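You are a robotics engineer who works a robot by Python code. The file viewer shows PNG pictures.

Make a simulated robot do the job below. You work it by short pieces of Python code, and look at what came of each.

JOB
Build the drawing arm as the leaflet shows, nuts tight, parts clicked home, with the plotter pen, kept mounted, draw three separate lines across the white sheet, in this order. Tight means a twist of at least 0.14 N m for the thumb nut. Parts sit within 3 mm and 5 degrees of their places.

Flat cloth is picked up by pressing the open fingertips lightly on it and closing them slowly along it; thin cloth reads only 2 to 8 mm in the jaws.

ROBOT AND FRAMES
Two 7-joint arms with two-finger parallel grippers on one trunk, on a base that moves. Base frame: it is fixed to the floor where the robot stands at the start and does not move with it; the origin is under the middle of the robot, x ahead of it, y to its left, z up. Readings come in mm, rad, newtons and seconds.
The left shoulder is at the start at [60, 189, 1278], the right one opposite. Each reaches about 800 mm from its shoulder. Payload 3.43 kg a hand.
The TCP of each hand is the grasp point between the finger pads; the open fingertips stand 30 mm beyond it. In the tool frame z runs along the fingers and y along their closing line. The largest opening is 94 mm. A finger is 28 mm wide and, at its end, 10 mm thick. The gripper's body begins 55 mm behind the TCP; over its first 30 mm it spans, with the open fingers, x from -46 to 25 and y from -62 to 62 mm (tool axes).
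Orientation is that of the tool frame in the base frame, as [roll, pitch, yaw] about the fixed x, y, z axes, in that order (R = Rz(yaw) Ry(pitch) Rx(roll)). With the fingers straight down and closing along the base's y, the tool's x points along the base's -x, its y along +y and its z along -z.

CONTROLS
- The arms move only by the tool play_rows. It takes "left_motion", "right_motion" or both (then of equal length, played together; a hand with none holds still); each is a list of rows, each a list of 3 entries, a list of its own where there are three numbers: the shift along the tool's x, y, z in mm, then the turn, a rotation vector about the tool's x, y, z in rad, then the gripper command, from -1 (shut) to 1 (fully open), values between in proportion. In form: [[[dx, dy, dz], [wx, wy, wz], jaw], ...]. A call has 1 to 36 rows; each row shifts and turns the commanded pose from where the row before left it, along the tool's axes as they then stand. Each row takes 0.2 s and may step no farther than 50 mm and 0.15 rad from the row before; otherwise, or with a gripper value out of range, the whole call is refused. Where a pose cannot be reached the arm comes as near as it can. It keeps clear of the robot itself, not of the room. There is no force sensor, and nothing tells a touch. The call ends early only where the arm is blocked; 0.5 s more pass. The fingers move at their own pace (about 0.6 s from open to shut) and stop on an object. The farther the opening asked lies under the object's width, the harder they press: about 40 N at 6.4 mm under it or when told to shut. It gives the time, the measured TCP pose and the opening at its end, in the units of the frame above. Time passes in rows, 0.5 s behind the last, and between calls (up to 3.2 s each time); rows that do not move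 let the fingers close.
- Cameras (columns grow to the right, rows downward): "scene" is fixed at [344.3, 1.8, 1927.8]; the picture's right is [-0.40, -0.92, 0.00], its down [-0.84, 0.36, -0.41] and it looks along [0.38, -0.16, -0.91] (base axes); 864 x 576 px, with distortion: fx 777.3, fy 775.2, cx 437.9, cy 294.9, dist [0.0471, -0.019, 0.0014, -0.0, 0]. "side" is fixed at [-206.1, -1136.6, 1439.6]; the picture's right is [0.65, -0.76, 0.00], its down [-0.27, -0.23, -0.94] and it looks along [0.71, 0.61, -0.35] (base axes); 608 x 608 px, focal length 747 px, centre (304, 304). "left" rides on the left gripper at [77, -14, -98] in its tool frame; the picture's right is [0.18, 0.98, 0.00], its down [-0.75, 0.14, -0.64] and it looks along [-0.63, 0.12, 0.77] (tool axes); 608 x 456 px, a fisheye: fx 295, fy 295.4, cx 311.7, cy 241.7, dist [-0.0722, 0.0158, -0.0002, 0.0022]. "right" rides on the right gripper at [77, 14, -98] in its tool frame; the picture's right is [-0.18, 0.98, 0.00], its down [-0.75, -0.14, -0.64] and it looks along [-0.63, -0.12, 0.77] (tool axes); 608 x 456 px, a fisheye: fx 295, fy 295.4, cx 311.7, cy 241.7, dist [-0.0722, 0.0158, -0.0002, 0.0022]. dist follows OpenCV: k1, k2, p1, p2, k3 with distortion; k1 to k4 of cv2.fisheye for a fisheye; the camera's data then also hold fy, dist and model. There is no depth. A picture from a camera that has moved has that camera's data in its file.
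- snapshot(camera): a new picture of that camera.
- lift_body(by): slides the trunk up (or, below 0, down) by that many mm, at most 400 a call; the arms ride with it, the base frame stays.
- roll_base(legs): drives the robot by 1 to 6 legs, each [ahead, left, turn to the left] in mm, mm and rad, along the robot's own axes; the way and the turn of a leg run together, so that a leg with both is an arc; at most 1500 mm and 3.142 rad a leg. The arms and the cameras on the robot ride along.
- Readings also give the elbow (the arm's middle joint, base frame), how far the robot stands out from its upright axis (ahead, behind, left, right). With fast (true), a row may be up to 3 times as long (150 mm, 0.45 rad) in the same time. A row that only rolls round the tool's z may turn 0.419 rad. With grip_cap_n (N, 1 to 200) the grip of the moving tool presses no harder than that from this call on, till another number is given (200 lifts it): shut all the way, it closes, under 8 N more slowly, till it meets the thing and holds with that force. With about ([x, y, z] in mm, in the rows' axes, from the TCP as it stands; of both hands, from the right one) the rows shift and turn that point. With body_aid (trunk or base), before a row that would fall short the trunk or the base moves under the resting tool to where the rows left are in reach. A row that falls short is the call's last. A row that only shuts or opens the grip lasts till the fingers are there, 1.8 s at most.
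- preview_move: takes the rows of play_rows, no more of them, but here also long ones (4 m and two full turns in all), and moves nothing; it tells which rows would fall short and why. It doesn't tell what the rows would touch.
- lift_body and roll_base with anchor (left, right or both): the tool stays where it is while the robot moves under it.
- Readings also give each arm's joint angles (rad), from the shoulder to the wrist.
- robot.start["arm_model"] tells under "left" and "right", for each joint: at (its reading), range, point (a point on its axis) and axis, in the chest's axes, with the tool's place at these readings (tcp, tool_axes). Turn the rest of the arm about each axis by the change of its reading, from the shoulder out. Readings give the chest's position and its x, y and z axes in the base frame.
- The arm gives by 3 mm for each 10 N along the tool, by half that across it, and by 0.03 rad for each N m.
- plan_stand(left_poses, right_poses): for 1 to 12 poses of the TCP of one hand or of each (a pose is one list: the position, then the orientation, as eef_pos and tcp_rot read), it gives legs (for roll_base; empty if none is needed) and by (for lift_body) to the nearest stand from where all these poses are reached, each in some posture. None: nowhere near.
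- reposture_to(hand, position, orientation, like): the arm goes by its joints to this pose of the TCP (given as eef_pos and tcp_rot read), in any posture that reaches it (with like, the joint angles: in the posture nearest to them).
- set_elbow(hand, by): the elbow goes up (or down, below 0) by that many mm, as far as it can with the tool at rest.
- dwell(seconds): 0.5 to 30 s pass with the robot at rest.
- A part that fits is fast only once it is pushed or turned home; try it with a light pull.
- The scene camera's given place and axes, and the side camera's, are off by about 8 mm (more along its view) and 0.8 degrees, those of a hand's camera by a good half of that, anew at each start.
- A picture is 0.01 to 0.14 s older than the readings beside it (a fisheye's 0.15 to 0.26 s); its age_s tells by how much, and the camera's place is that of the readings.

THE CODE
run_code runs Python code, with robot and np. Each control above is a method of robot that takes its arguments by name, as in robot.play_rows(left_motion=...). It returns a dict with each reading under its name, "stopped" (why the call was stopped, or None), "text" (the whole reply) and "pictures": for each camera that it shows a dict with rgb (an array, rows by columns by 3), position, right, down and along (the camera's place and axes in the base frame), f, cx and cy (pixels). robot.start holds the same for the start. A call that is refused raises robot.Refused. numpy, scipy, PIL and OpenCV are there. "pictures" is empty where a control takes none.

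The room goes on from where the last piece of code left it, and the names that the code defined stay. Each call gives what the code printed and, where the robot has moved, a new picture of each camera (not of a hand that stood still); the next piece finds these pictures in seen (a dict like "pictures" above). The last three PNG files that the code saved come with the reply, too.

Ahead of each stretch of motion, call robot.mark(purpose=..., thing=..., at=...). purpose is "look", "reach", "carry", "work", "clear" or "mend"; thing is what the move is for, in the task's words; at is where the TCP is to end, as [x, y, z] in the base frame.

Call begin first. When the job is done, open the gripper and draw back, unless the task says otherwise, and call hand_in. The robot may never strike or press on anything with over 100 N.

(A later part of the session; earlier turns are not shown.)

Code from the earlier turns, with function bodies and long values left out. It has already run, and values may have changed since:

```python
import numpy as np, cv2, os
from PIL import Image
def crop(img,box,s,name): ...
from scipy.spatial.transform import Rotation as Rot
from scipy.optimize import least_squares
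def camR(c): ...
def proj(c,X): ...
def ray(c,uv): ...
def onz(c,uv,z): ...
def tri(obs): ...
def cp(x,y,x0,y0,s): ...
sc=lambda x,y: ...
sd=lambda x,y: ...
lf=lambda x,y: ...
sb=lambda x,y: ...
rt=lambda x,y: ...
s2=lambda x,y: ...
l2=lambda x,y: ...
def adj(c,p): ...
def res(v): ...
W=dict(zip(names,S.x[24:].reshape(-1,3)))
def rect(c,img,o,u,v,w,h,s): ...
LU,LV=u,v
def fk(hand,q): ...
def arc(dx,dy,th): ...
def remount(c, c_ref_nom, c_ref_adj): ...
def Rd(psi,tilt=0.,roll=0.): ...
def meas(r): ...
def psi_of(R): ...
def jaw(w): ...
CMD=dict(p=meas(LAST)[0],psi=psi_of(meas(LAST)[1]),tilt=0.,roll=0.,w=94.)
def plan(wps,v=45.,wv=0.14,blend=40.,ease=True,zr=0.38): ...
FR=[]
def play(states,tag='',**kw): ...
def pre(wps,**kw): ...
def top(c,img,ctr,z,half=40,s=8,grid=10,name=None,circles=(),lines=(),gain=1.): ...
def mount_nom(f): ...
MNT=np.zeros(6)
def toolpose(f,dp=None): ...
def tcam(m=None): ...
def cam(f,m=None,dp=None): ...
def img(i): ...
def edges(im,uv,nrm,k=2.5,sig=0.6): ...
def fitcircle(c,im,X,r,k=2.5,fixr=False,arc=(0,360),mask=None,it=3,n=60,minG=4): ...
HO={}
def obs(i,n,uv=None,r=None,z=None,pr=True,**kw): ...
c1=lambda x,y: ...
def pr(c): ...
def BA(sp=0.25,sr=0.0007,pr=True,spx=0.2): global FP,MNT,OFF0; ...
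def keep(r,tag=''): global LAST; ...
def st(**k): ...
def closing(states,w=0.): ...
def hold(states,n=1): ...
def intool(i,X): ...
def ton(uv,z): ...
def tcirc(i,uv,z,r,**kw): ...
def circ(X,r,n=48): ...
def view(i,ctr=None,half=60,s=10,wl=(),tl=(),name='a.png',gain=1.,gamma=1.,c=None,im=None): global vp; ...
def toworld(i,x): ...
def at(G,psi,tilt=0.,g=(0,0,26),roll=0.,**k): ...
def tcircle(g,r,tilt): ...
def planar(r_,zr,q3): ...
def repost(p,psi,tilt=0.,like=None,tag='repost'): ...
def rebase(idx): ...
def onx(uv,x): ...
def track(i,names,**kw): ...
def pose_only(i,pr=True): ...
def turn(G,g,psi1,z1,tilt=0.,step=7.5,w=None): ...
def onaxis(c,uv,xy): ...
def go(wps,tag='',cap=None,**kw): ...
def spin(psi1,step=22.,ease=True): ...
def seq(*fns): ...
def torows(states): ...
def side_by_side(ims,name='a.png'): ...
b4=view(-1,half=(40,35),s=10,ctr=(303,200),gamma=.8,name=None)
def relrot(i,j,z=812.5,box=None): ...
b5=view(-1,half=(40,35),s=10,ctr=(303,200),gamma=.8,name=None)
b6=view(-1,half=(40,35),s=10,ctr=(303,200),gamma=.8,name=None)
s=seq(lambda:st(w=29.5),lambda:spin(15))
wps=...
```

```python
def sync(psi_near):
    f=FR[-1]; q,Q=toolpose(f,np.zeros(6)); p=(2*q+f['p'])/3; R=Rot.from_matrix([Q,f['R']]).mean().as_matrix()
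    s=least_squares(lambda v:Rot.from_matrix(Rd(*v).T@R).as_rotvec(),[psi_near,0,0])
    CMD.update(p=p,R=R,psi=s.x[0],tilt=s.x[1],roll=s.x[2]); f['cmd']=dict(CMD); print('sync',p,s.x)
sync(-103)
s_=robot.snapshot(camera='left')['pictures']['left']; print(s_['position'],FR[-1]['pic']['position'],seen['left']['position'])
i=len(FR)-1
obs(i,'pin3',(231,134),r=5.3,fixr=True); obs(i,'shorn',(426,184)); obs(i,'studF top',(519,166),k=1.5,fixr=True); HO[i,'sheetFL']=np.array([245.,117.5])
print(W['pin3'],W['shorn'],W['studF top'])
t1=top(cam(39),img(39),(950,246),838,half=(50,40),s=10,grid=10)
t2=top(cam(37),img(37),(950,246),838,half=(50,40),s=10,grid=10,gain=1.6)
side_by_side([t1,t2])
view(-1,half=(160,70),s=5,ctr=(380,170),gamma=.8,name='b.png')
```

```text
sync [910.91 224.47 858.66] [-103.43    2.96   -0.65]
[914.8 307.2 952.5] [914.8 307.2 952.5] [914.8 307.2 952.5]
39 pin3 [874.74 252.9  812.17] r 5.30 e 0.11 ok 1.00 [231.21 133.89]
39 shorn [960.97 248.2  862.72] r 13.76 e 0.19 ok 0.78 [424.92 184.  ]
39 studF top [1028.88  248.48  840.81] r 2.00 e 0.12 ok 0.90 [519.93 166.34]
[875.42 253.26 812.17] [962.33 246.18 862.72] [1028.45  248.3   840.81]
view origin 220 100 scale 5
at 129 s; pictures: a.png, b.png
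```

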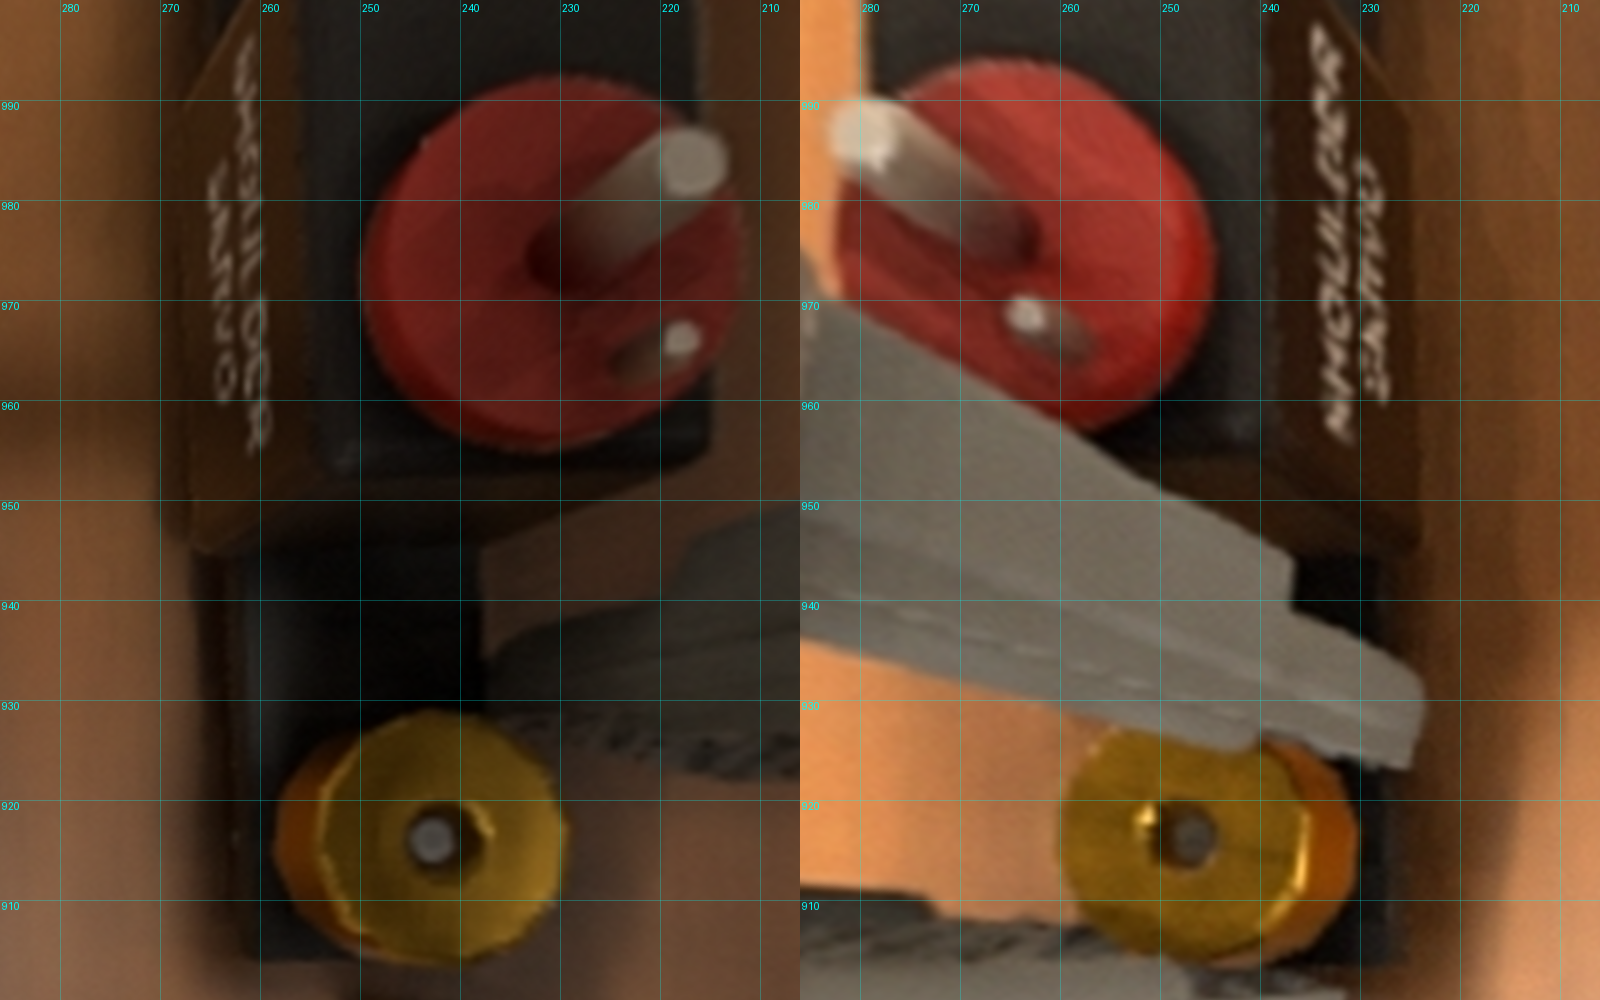

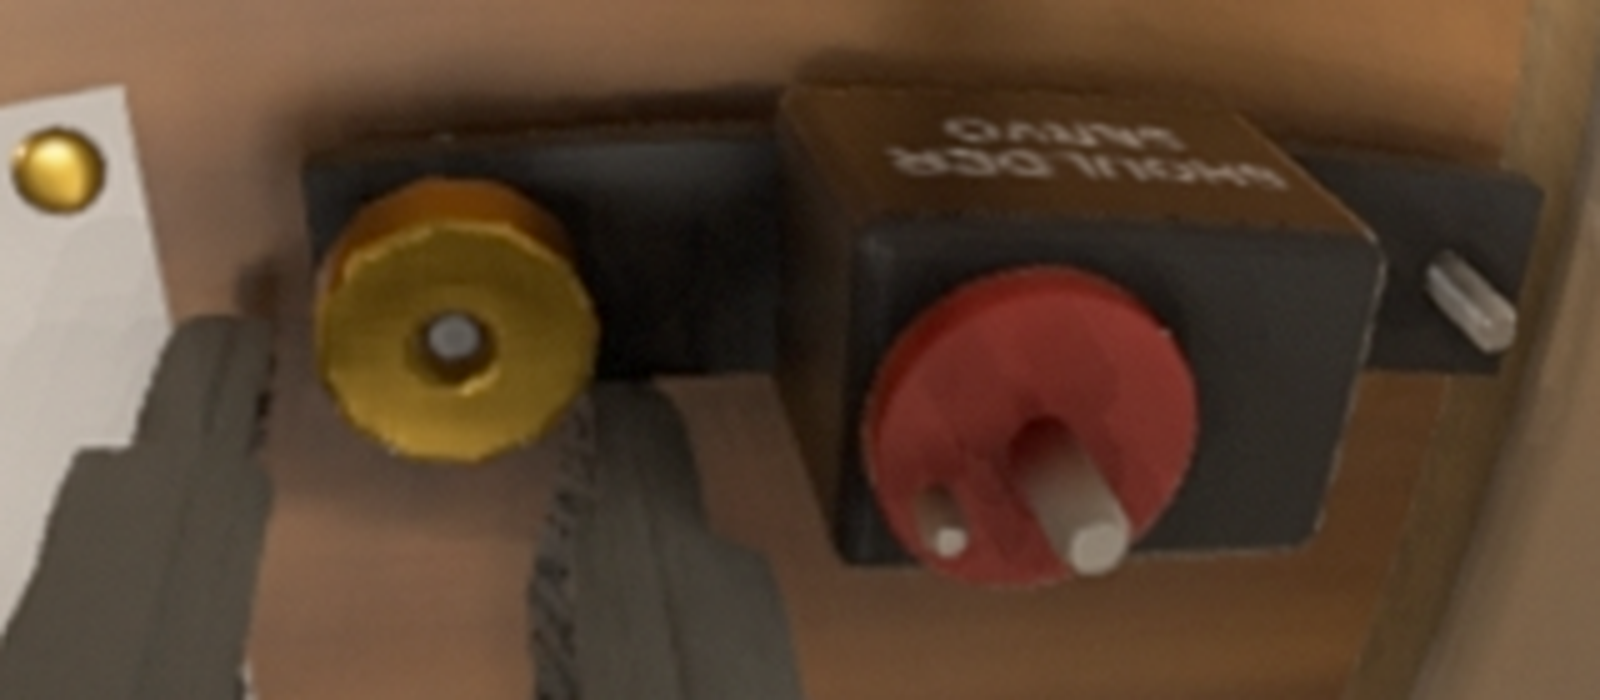

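```python
del HO[39,'shorn']
robot.mark(purpose='mend',thing='thumb nut',at=[916,245,865])
s=seq(lambda:plan([dict(p=[915.0,238,863.5],psi=-105,tilt=1,roll=0),dict(p=[916,245.1,864.3],psi=-106,tilt=0)],v=8,blend=3),lambda:st(),lambda:st(w=0.))
r=play(s,'regrip check')
a=view(-1,half=(40,35),s=10,ctr=(303,200),gamma=.8,name=None)
s=seq(lambda:spin(-109.5,step=2,ease=False),lambda:st())
r=play(s,'twist check')
b=view(-1,half=(40,35),s=10,ctr=(303,200),gamma=.8,name=None); side_by_side([a,b])
```

```text
F40 regrip check t=130.6 cmd=[916.  245.1 864.3] psi=-106.0 camerr=[ -8.34 -20.12  -7.8 ] readerr=[ -8.5 -21.   -6.5] roterr(mrad)=[-55.09   8.34 -19.01] readrot=[-56.41   6.77 -19.27] w=29.5 j=[1.934, 1.012, 0.113, 2.066, -1.182, -0.054, -1.084] chestz=1211.9 stopped=stopped in row 7 (left hand): the arm was blocked; the commanded pose is now the measured one
    ['stopped in row 7 (left hand): the arm was blocked; the commanded pose is now the measured one']
view origin 263 165 scale 10
F41 twist check t=131.7 cmd=[916.  245.1 864.3] psi=-109.5 camerr=[-14.63 -24.23  -6.97] readerr=[-12.6 -23.2  -7.3] roterr(mrad)=[-48.95  17.67 -12.48] readrot=[-47.57  15.49 -12.41] w=6.6 j=[1.923, 0.967, 0.199, 2.028, -1.176, -0.044, -1.131] chestz=1212.8 stopped=None
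view origin 263 165 scale 10
at 132 s; pictures: scene, left, side, a.png
```

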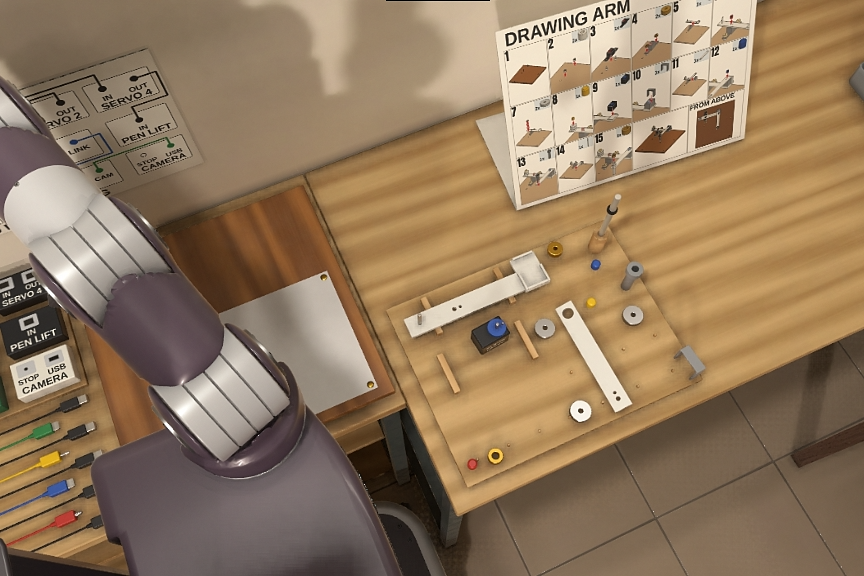

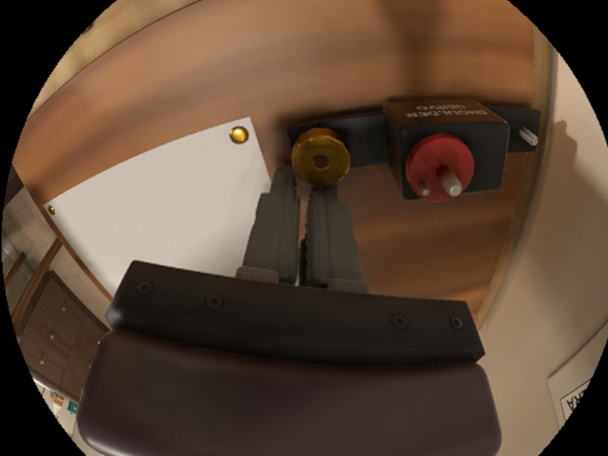

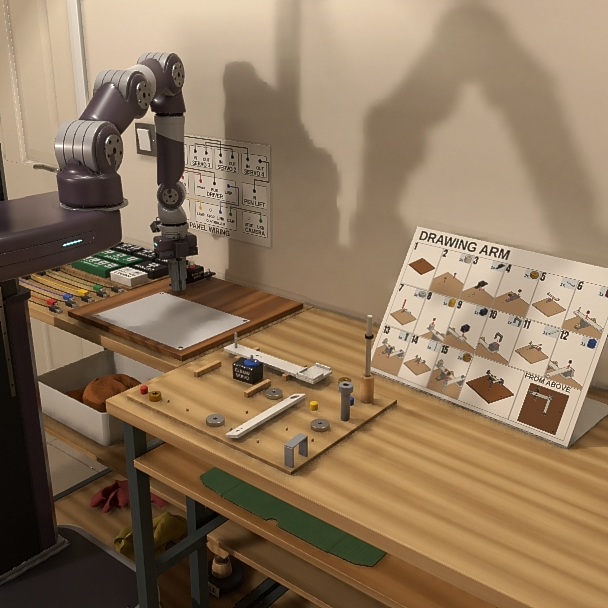

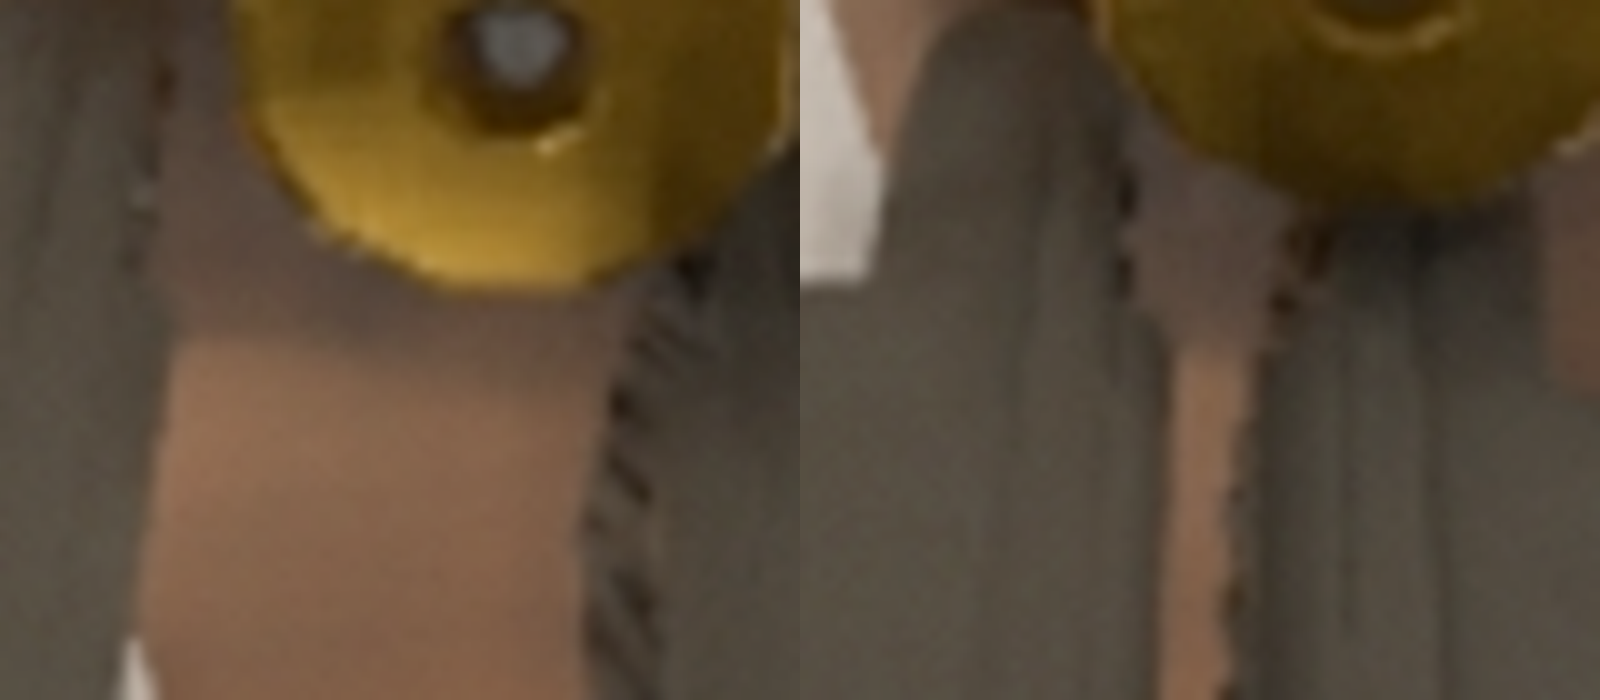

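```python
class Blocked(Exception): pass
def play(states,tag='',**kw):
    states=np.array(states)
    for i in range(0,len(states),36):
        ch=states[i:i+36]; r=robot.play_rows(left_motion=torows(ch),**kw); s=ch[-1]
        CMD.update(p=s[:3].copy(),psi=s[3],tilt=s[4],roll=s[5],w=s[6],R=Rd(*s[3:6]))
        if r['stopped']: break
    keep(r,tag)
    if r['stopped'] or 'short' in r['text']: raise Blocked(r['stopped'] or r['text'])
    return r
f=FR[40]; q,Q=toolpose(f,np.zeros(6)); p=(2*q+f['p'])/3; R=Rot.from_matrix([Q,f['R']]).mean().as_matrix()@Rot.from_rotvec([0,0,np.radians(3.5)]).as_matrix()
v=least_squares(lambda v:Rot.from_matrix(Rd(*v).T@R).as_rotvec(),[-110,0,0]).x; CMD.update(p=p,R=R,psi=v[0],tilt=v[1],roll=v[2]); print(p,v)
wps=[dict(p=[901,217,860],w=12,b=2),dict(p=[902,218,882],w=30,tilt=0,roll=0,psi=-106,b=8),dict(p=[916,245.1,882])]
r=go(wps,'over nutA again',v=12)
view(-1,half=(160,70),s=5,ctr=(340,170),gamma=.8,name='b.png')
```

```text
[907.61 224.69 856.93] [-110.62    3.15   -0.69]
F42 over nutA again t=133.6 cmd=[916.  245.1 882. ] psi=-106.0 camerr=[1.62 1.62 1.53] readerr=[3.6 2.3 1.5] roterr(mrad)=[15.89 -6.37 -9.03] readrot=[14.63 -6.97 -9.56] w=30.3 j=[1.943, 0.99, -0.007, 2.142, -1.054, 0.014, -1.208] chestz=1212.0 stopped=None
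view origin 180 100 scale 5
at 134 s; pictures: scene, left, side, b.png
```

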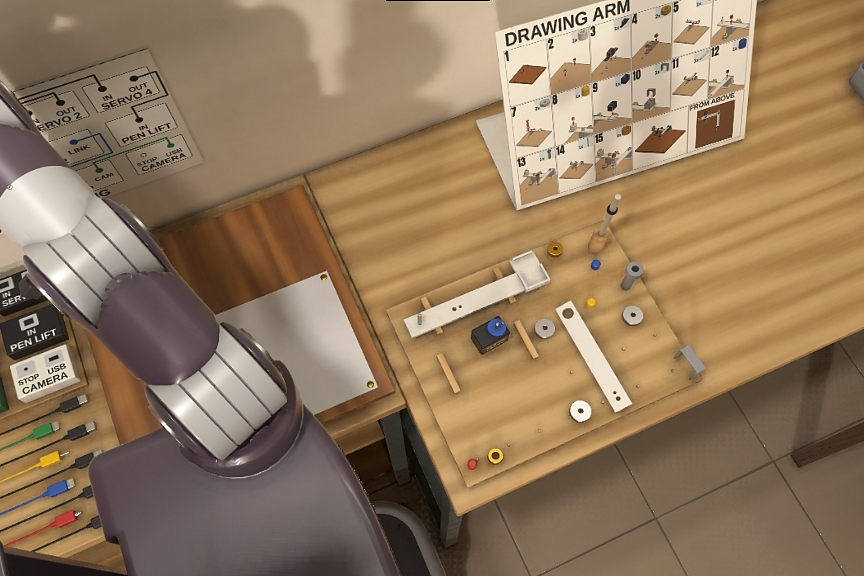

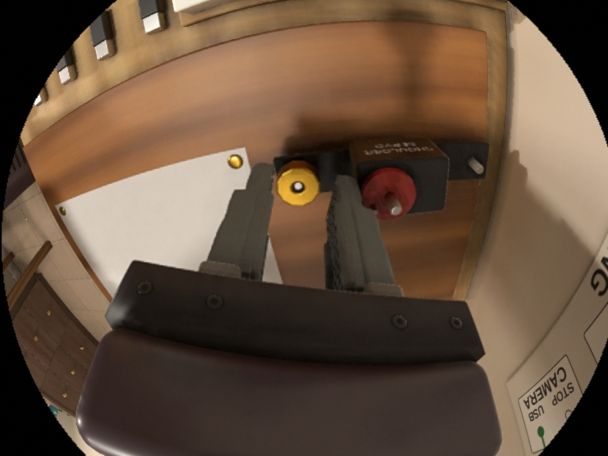

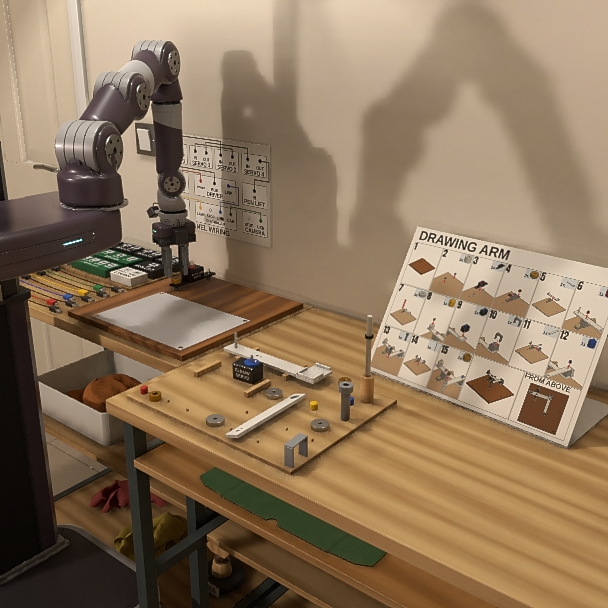

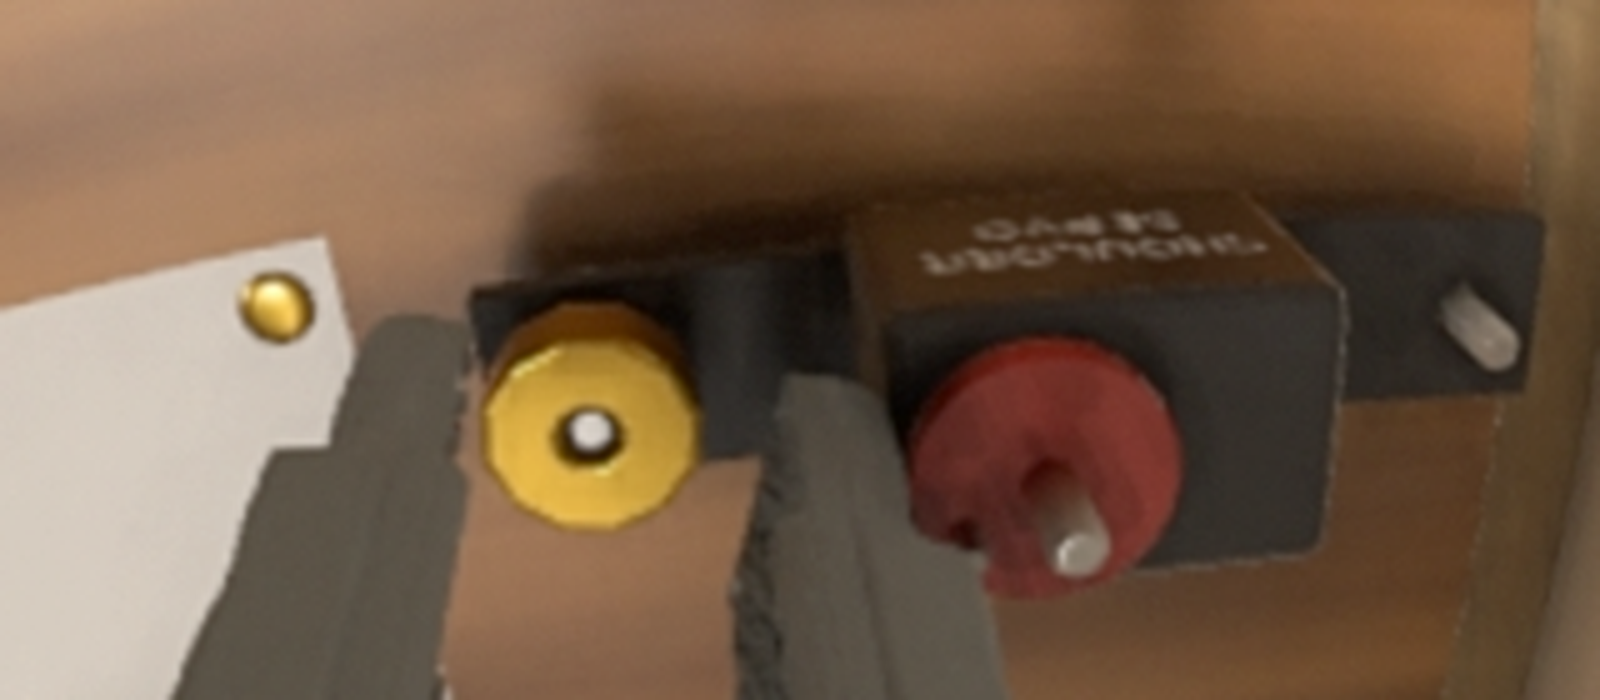

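```python
obs(42,'studN top',vp(589,431),k=1.2,fixr=True); obs(42,'pin3',vp(276,307),r=5.3,fixr=True,k=1.5); obs(42,'studF top',vp(1500,353),k=1.2,fixr=True); HO[42,'sheetFL']=np.array(vp(326,236)); pose_only(42)
rebase([42]); print(CMD['p'], W['studN top']-toworld(42,[0,0,40]))
s=seq(lambda:plan([dict(p=[916.2,244.7,876]),dict(z=865.5)],v=8,blend=2),lambda:st())
r=play(s,'astride nutA')
a=view(-1,half=(60,40),s=8,ctr=(303,200),gamma=.8,name='a.png',tl=[circ([0,0,24],12)])
```

```text
42 studN top [915.28 244.85 840.81] r 2.00 e 0.18 ok 1.00 [297.78 185.67]
42 pin3 [874.08 253.54 812.17] r 5.30 e 0.12 ok 1.00 [234.87 161.12]
42 studF top [1028.07  248.8   840.81] r 2.00 e 0.12 ok 0.93 [480.21 170.39]
dp [ 0.9  -0.54 -0.73] true-cmd [2.52 1.08 0.8 ] res [ 0.08  0.    0.26  0.08 -0.14  0.24 -0.25 -0.35]
rebase [2.88 1.49 1.03] [15.35 -6.9  -9.92]
[918.88 246.59 883.03] [-2.49 -2.12 -2.  ]
F43 astride nutA t=136.6 cmd=[916.2 244.7 865.5] psi=-106.0 camerr=[0.58 1.08 1.95] readerr=[1.9 1.6 2.1] roterr(mrad)=[ 0.77  1.47 -2.02] readrot=[-0.25  2.77  0.46] w=30.3 j=[1.948, 0.578, 0.84, 1.571, 0.0, 0.154, -2.258] chestz=1211.6 stopped=None
view origin 243 160 scale 8
at 137 s; pictures: scene, left, side, a.png
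```

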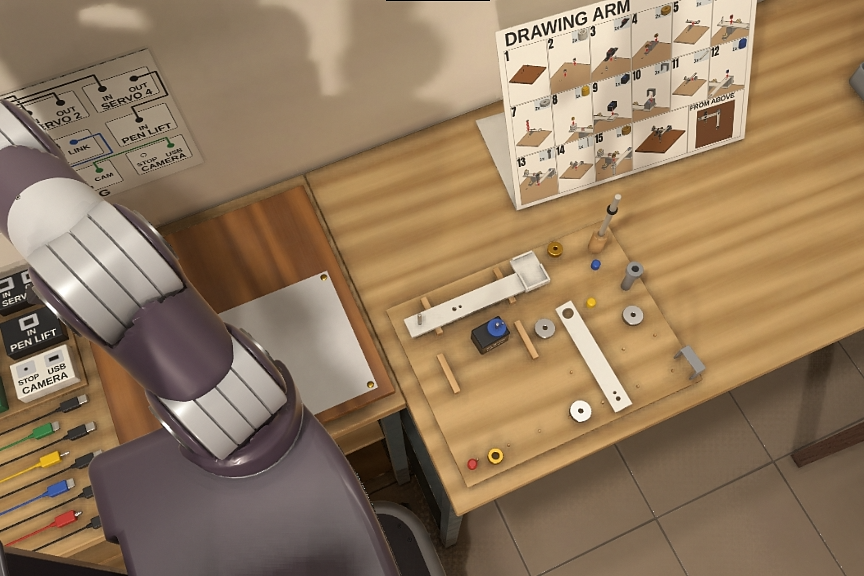

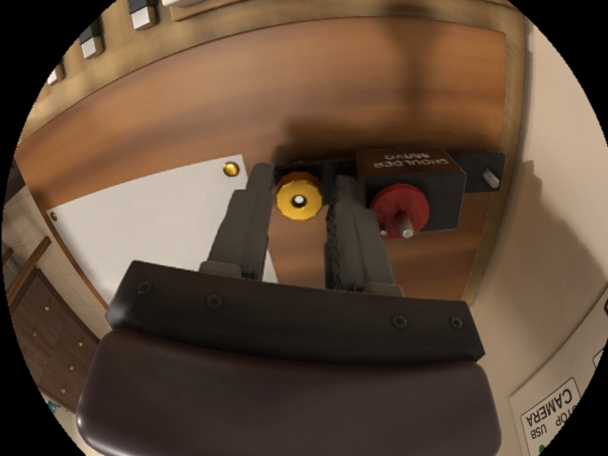

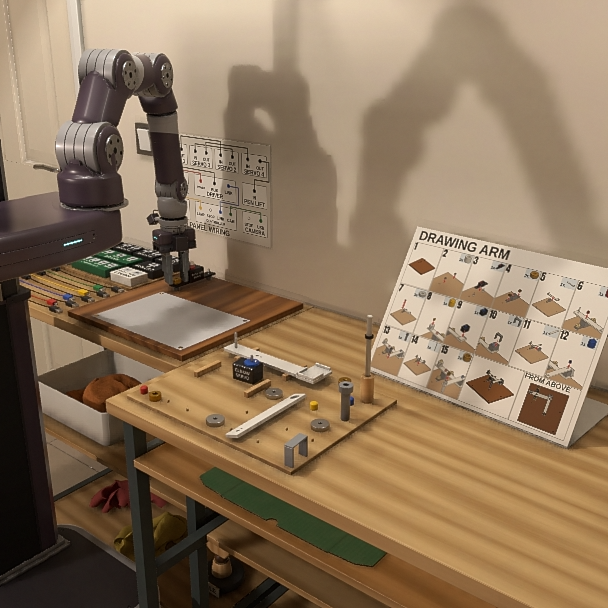

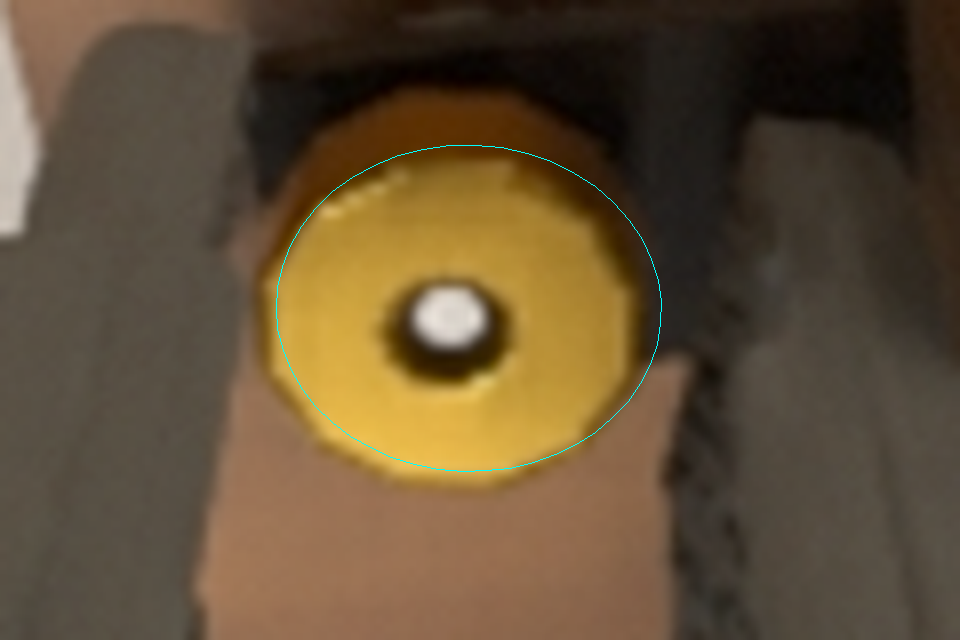

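```python
s=seq(lambda:st(p=CMD['p']+[-1.3,-1.3,-1.5]),lambda:st(),lambda:st(w=0.))
r=play(s,'regrip check')
a=view(-1,half=(40,35),s=10,ctr=(303,200),gamma=.8,name=None)
s=seq(lambda:spin(-109.5,step=2,ease=False),lambda:st())
r=play(s,'twist check')
b=view(-1,half=(40,35),s=10,ctr=(303,200),gamma=.8,name=None); side_by_side([a,b])
```

```text
F44 regrip check t=138.0 cmd=[914.9 243.4 864. ] psi=-106.0 camerr=[1.08 0.34 0.83] readerr=[0.8 0.  2.5] roterr(mrad)=[ 0.62 -3.55  1.92] readrot=[-0.71 -2.49  2.46] w=22.5 j=[1.944, 0.579, 0.846, 1.574, 0.009, 0.14, -2.26] chestz=1211.5 stopped=None
view origin 263 165 scale 10
F45 twist check t=138.7 cmd=[914.9 243.4 864. ] psi=-109.5 camerr=[-0.79  1.7   0.89] readerr=[0.9 0.5 2.5] roterr(mrad)=[ 0.1  -0.47 18.21] readrot=[-2.73 -1.8  18.55] w=22.5 j=[1.948, 0.581, 0.845, 1.573, 0.023, 0.143, -2.321] chestz=1211.6 stopped=None
view origin 263 165 scale 10
at 139 s; pictures: scene, left, side, a.png
```

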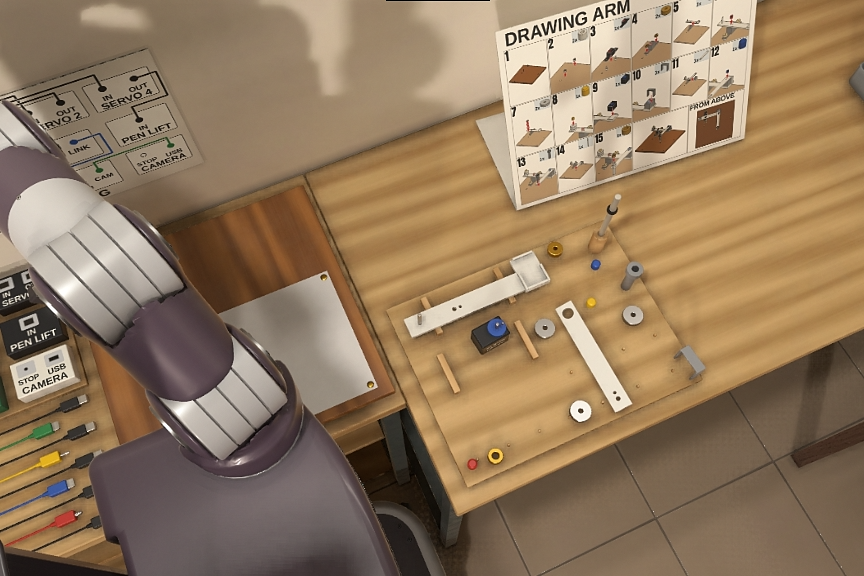

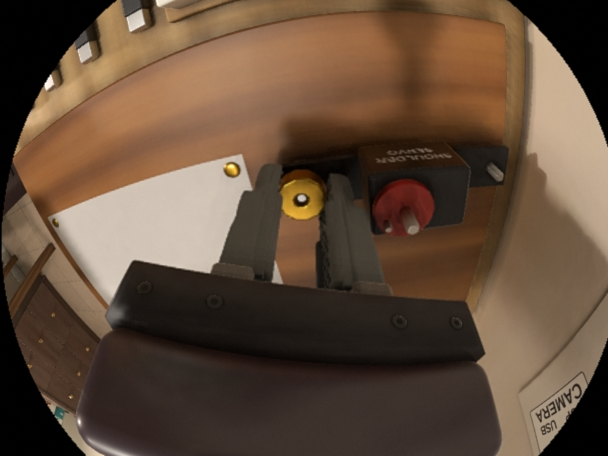

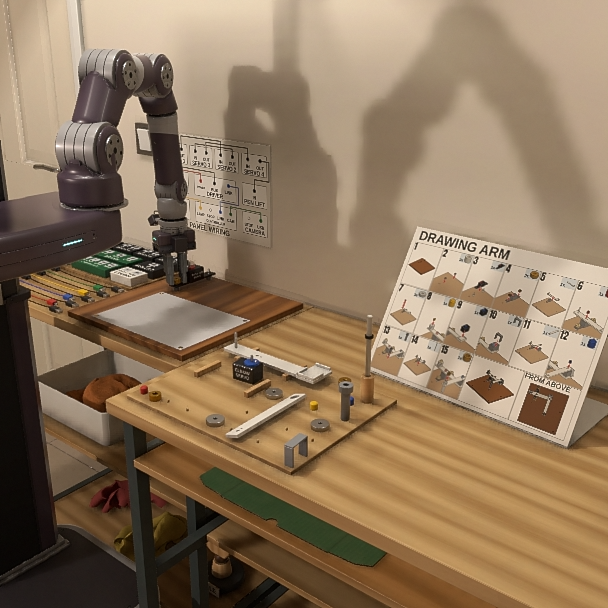

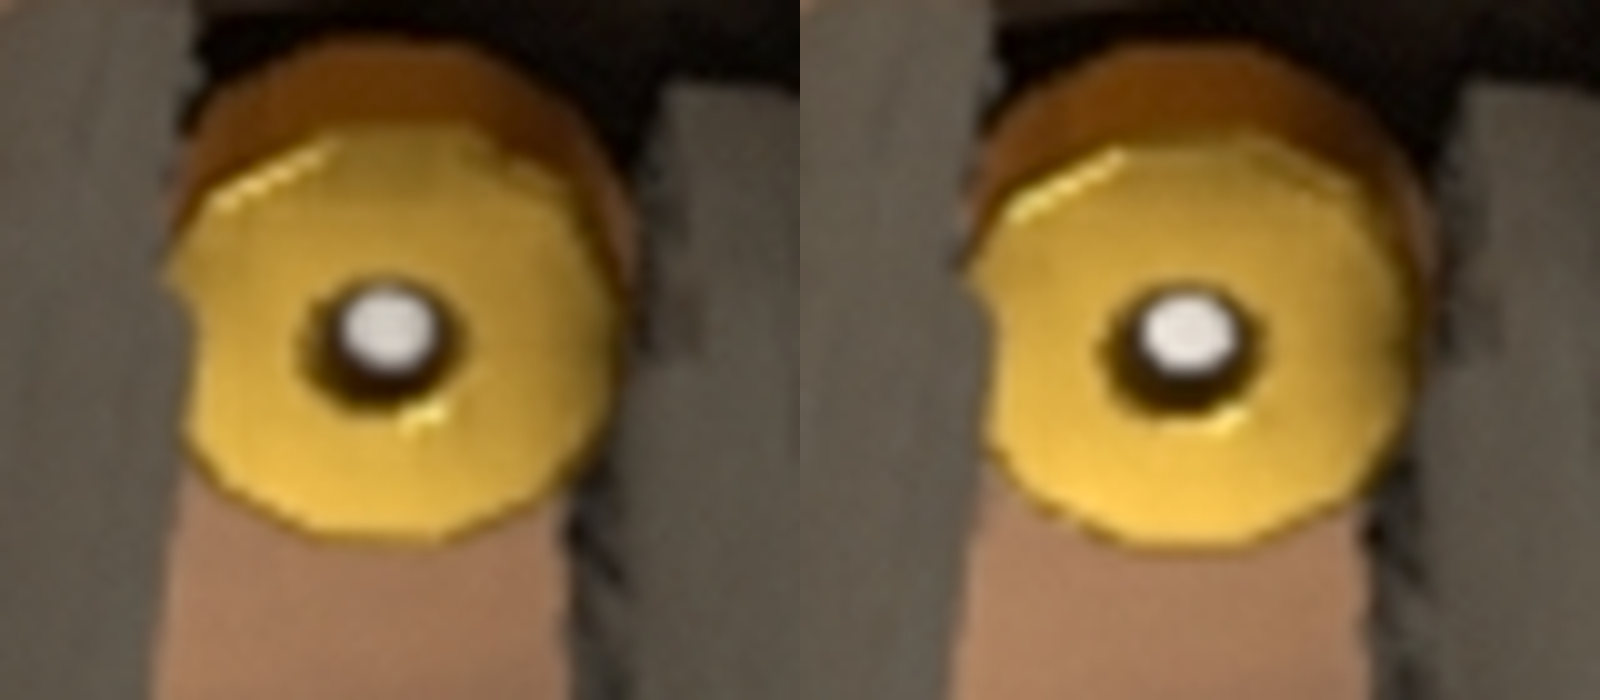

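```python
robot.mark(purpose='reach',thing='thumb nut',at=[789.5,-377,840])
wps=[dict(z=925,b=20),dict(p=[950,-20,935],psi=-92,w=36,b=150),at([790,-345,905],-88,12,g=(0,0,22),b=40),at([789.3,-382.5,850],-88,12,g=(0,0,22))]
s=seq(lambda:st(w=30.),lambda:hold(plan(wps)))
print(len(s),robot.preview_move(left_motion=torows(s))['text'])
r=play(s,'above nutB')
view(-1,half=(100,80),s=6,ctr=(303,190),gamma=.8,name='a.png')
Image.fromarray(rect(cam(len(FR)-1),img(-1),W['leaf tl'],LU,LV,300,305,4)).save('b.png')
```

```text
20 every row is in reach
F46 above nutB t=143.2 cmd=[ 789.14 -377.93  871.52] psi=-88.0 camerr=[2.06 0.29 0.72] readerr=[2.36 0.43 1.98] roterr(mrad)=[3.6  1.56 1.02] readrot=[1.42 0.63 0.17] w=35.5 j=[0.332, 1.03, 0.447, 1.049, 0.164, 0.424, -0.469] chestz=1212.2 stopped=None
view origin 203 110 scale 6
at 143 s; pictures: scene, left, side, a.png, b.png
```

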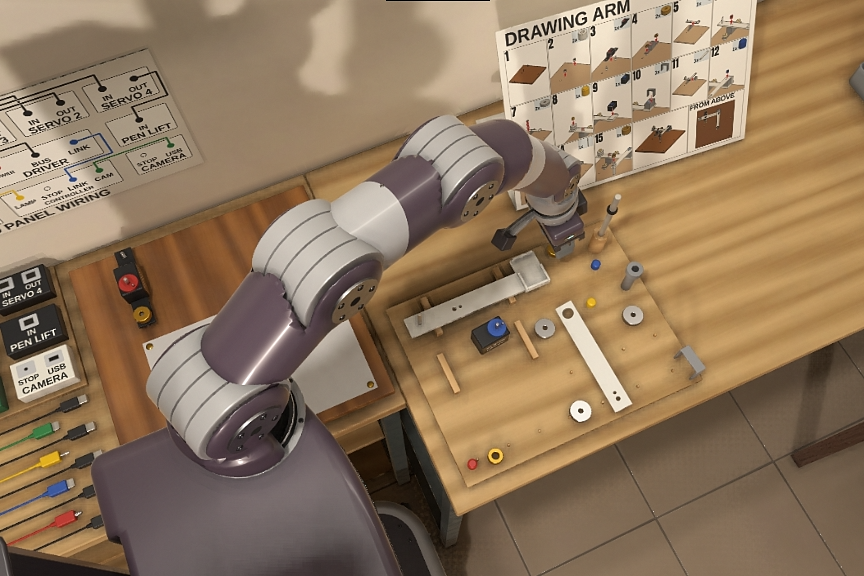

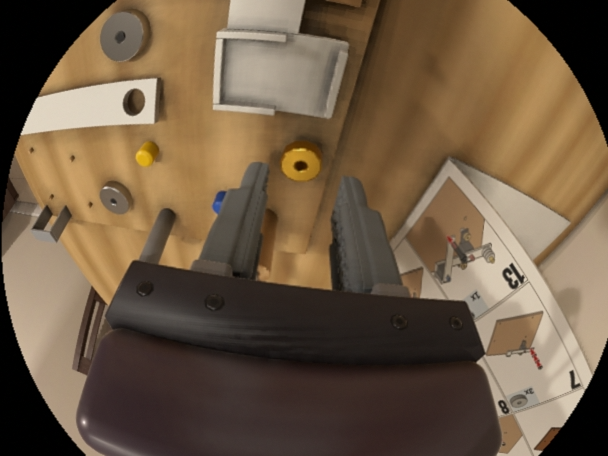

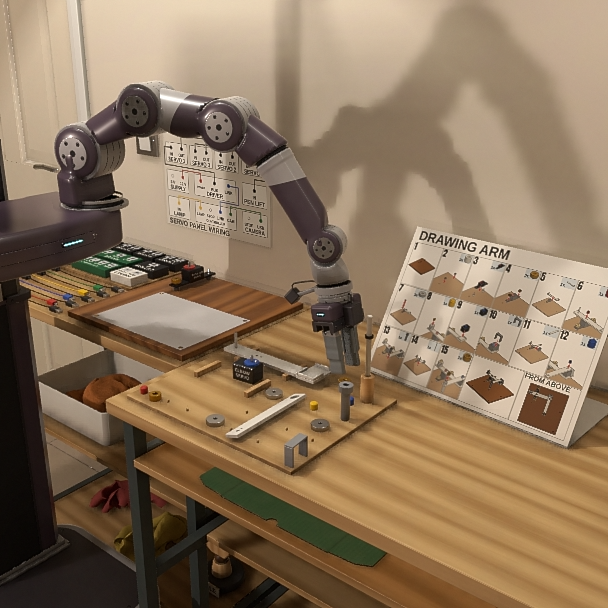

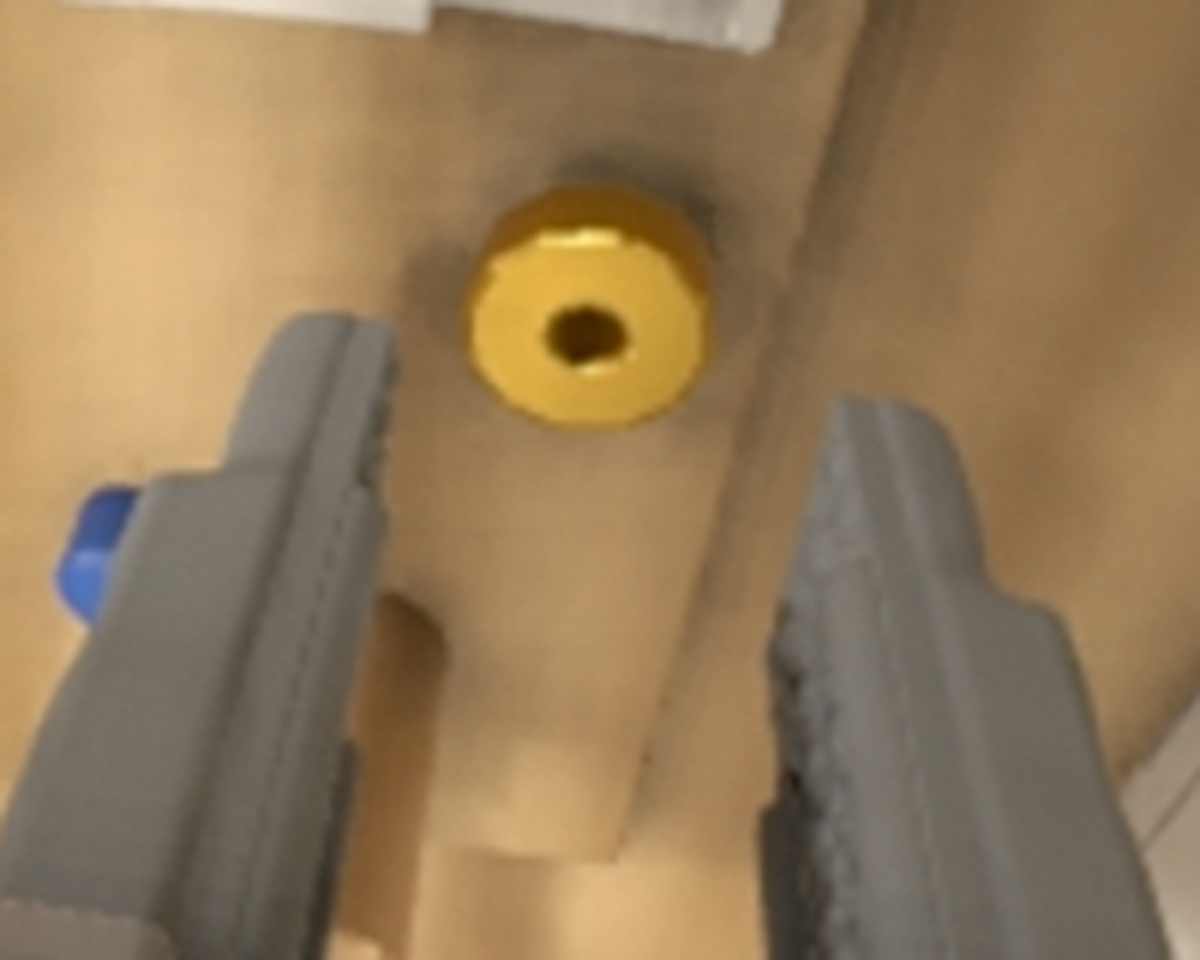

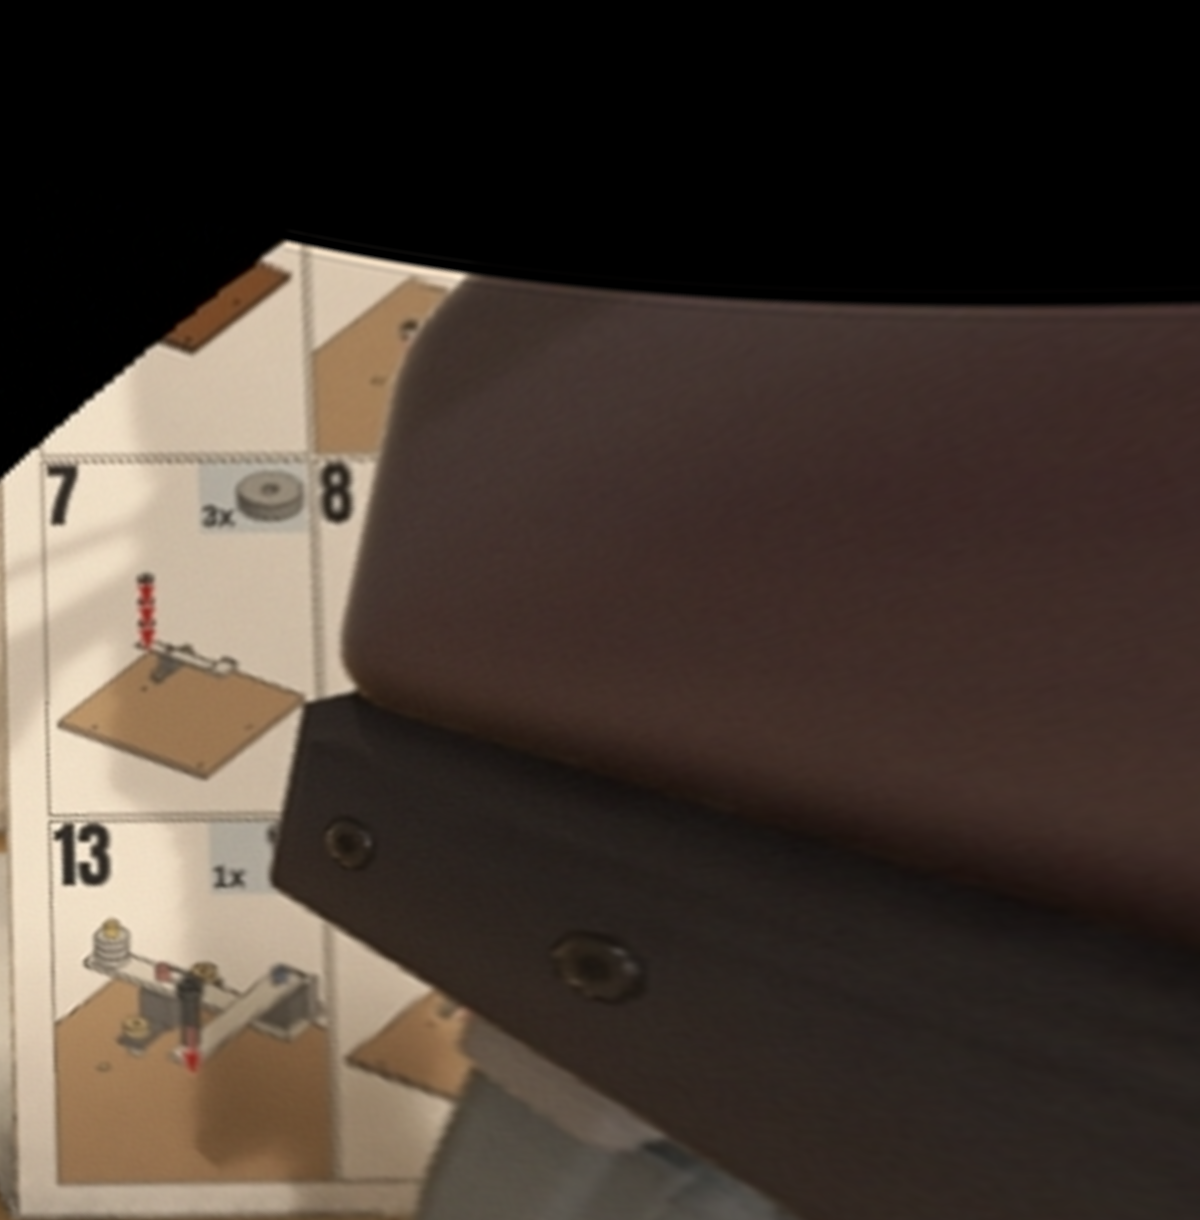

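```python
obs(46,'nutB',vp(588,330),r=11.5); obs(46,'w2'); obs(46,'w3'); obs(46,'fa big',fixr=True)
print(fitcircle(cam(46),img(46),onz(cam(46),vp(586,335),W['nutB'][2]),4))
BA(sp=.6,pr=False); print(W['nutB'],FR[46]['dp'][:3],MNT[:3])
d=W['nutB']-toworld(46,[0,0,22.5]); print(d)
s=plan([dict(p=CMD['p']+d,w=32)],v=12)
r=play(closing(hold(s)),'grip nutB',grip_cap_n=20)
view(-1,half=50,s=10,ctr=(303,195),gamma=.8)
view(46,half=(90,60),s=8,ctr=(285,70),gamma=1,name='b.png')
```

```text
46 nutB [ 789.17 -383.26  819.79] r 11.38 e 0.33 ok 1.00 [300.14 164.72]
46 w2 [ 675.61 -311.83  814.68] r 15.68 e 0.24 ok 1.00 [120.29  36.74]
46 w3 [ 643.36 -445.73  814.77] r 15.97 e 0.14 ok 1.00 [113.28 200.58]
46 fa big [ 683.63 -354.58  816.21] r 9.00 e 0.59 ok 1.00 [133.53 102.25]
(array([ 789.3 , -383.89,  819.79]), np.float64(3.846941510272465), np.float64(0.13025043648990378), np.float64(1.0))
[ 789.16 -383.23  819.78] [-0.21  0.74  0.97] [ 0.14  4.26 -3.16]
[ -1.97  -1.74 -31.4 ]
F47 grip nutB t=145.8 cmd=[ 787.17 -379.66  840.12] psi=-88.0 camerr=[ 1.61 -1.49  1.28] readerr=[ 4.03 -2.24  1.68] roterr(mrad)=[ 4.53 -1.2   1.67] readrot=[ 1.49 -1.51  2.63] w=23.8 j=[0.326, 1.129, 0.431, 0.979, 0.161, 0.407, -0.463] chestz=1212.2 stopped=None
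view origin 253 145 scale 10
view origin 195 10 scale 8
at 146 s; pictures: scene, left, side, a.png, b.png
```

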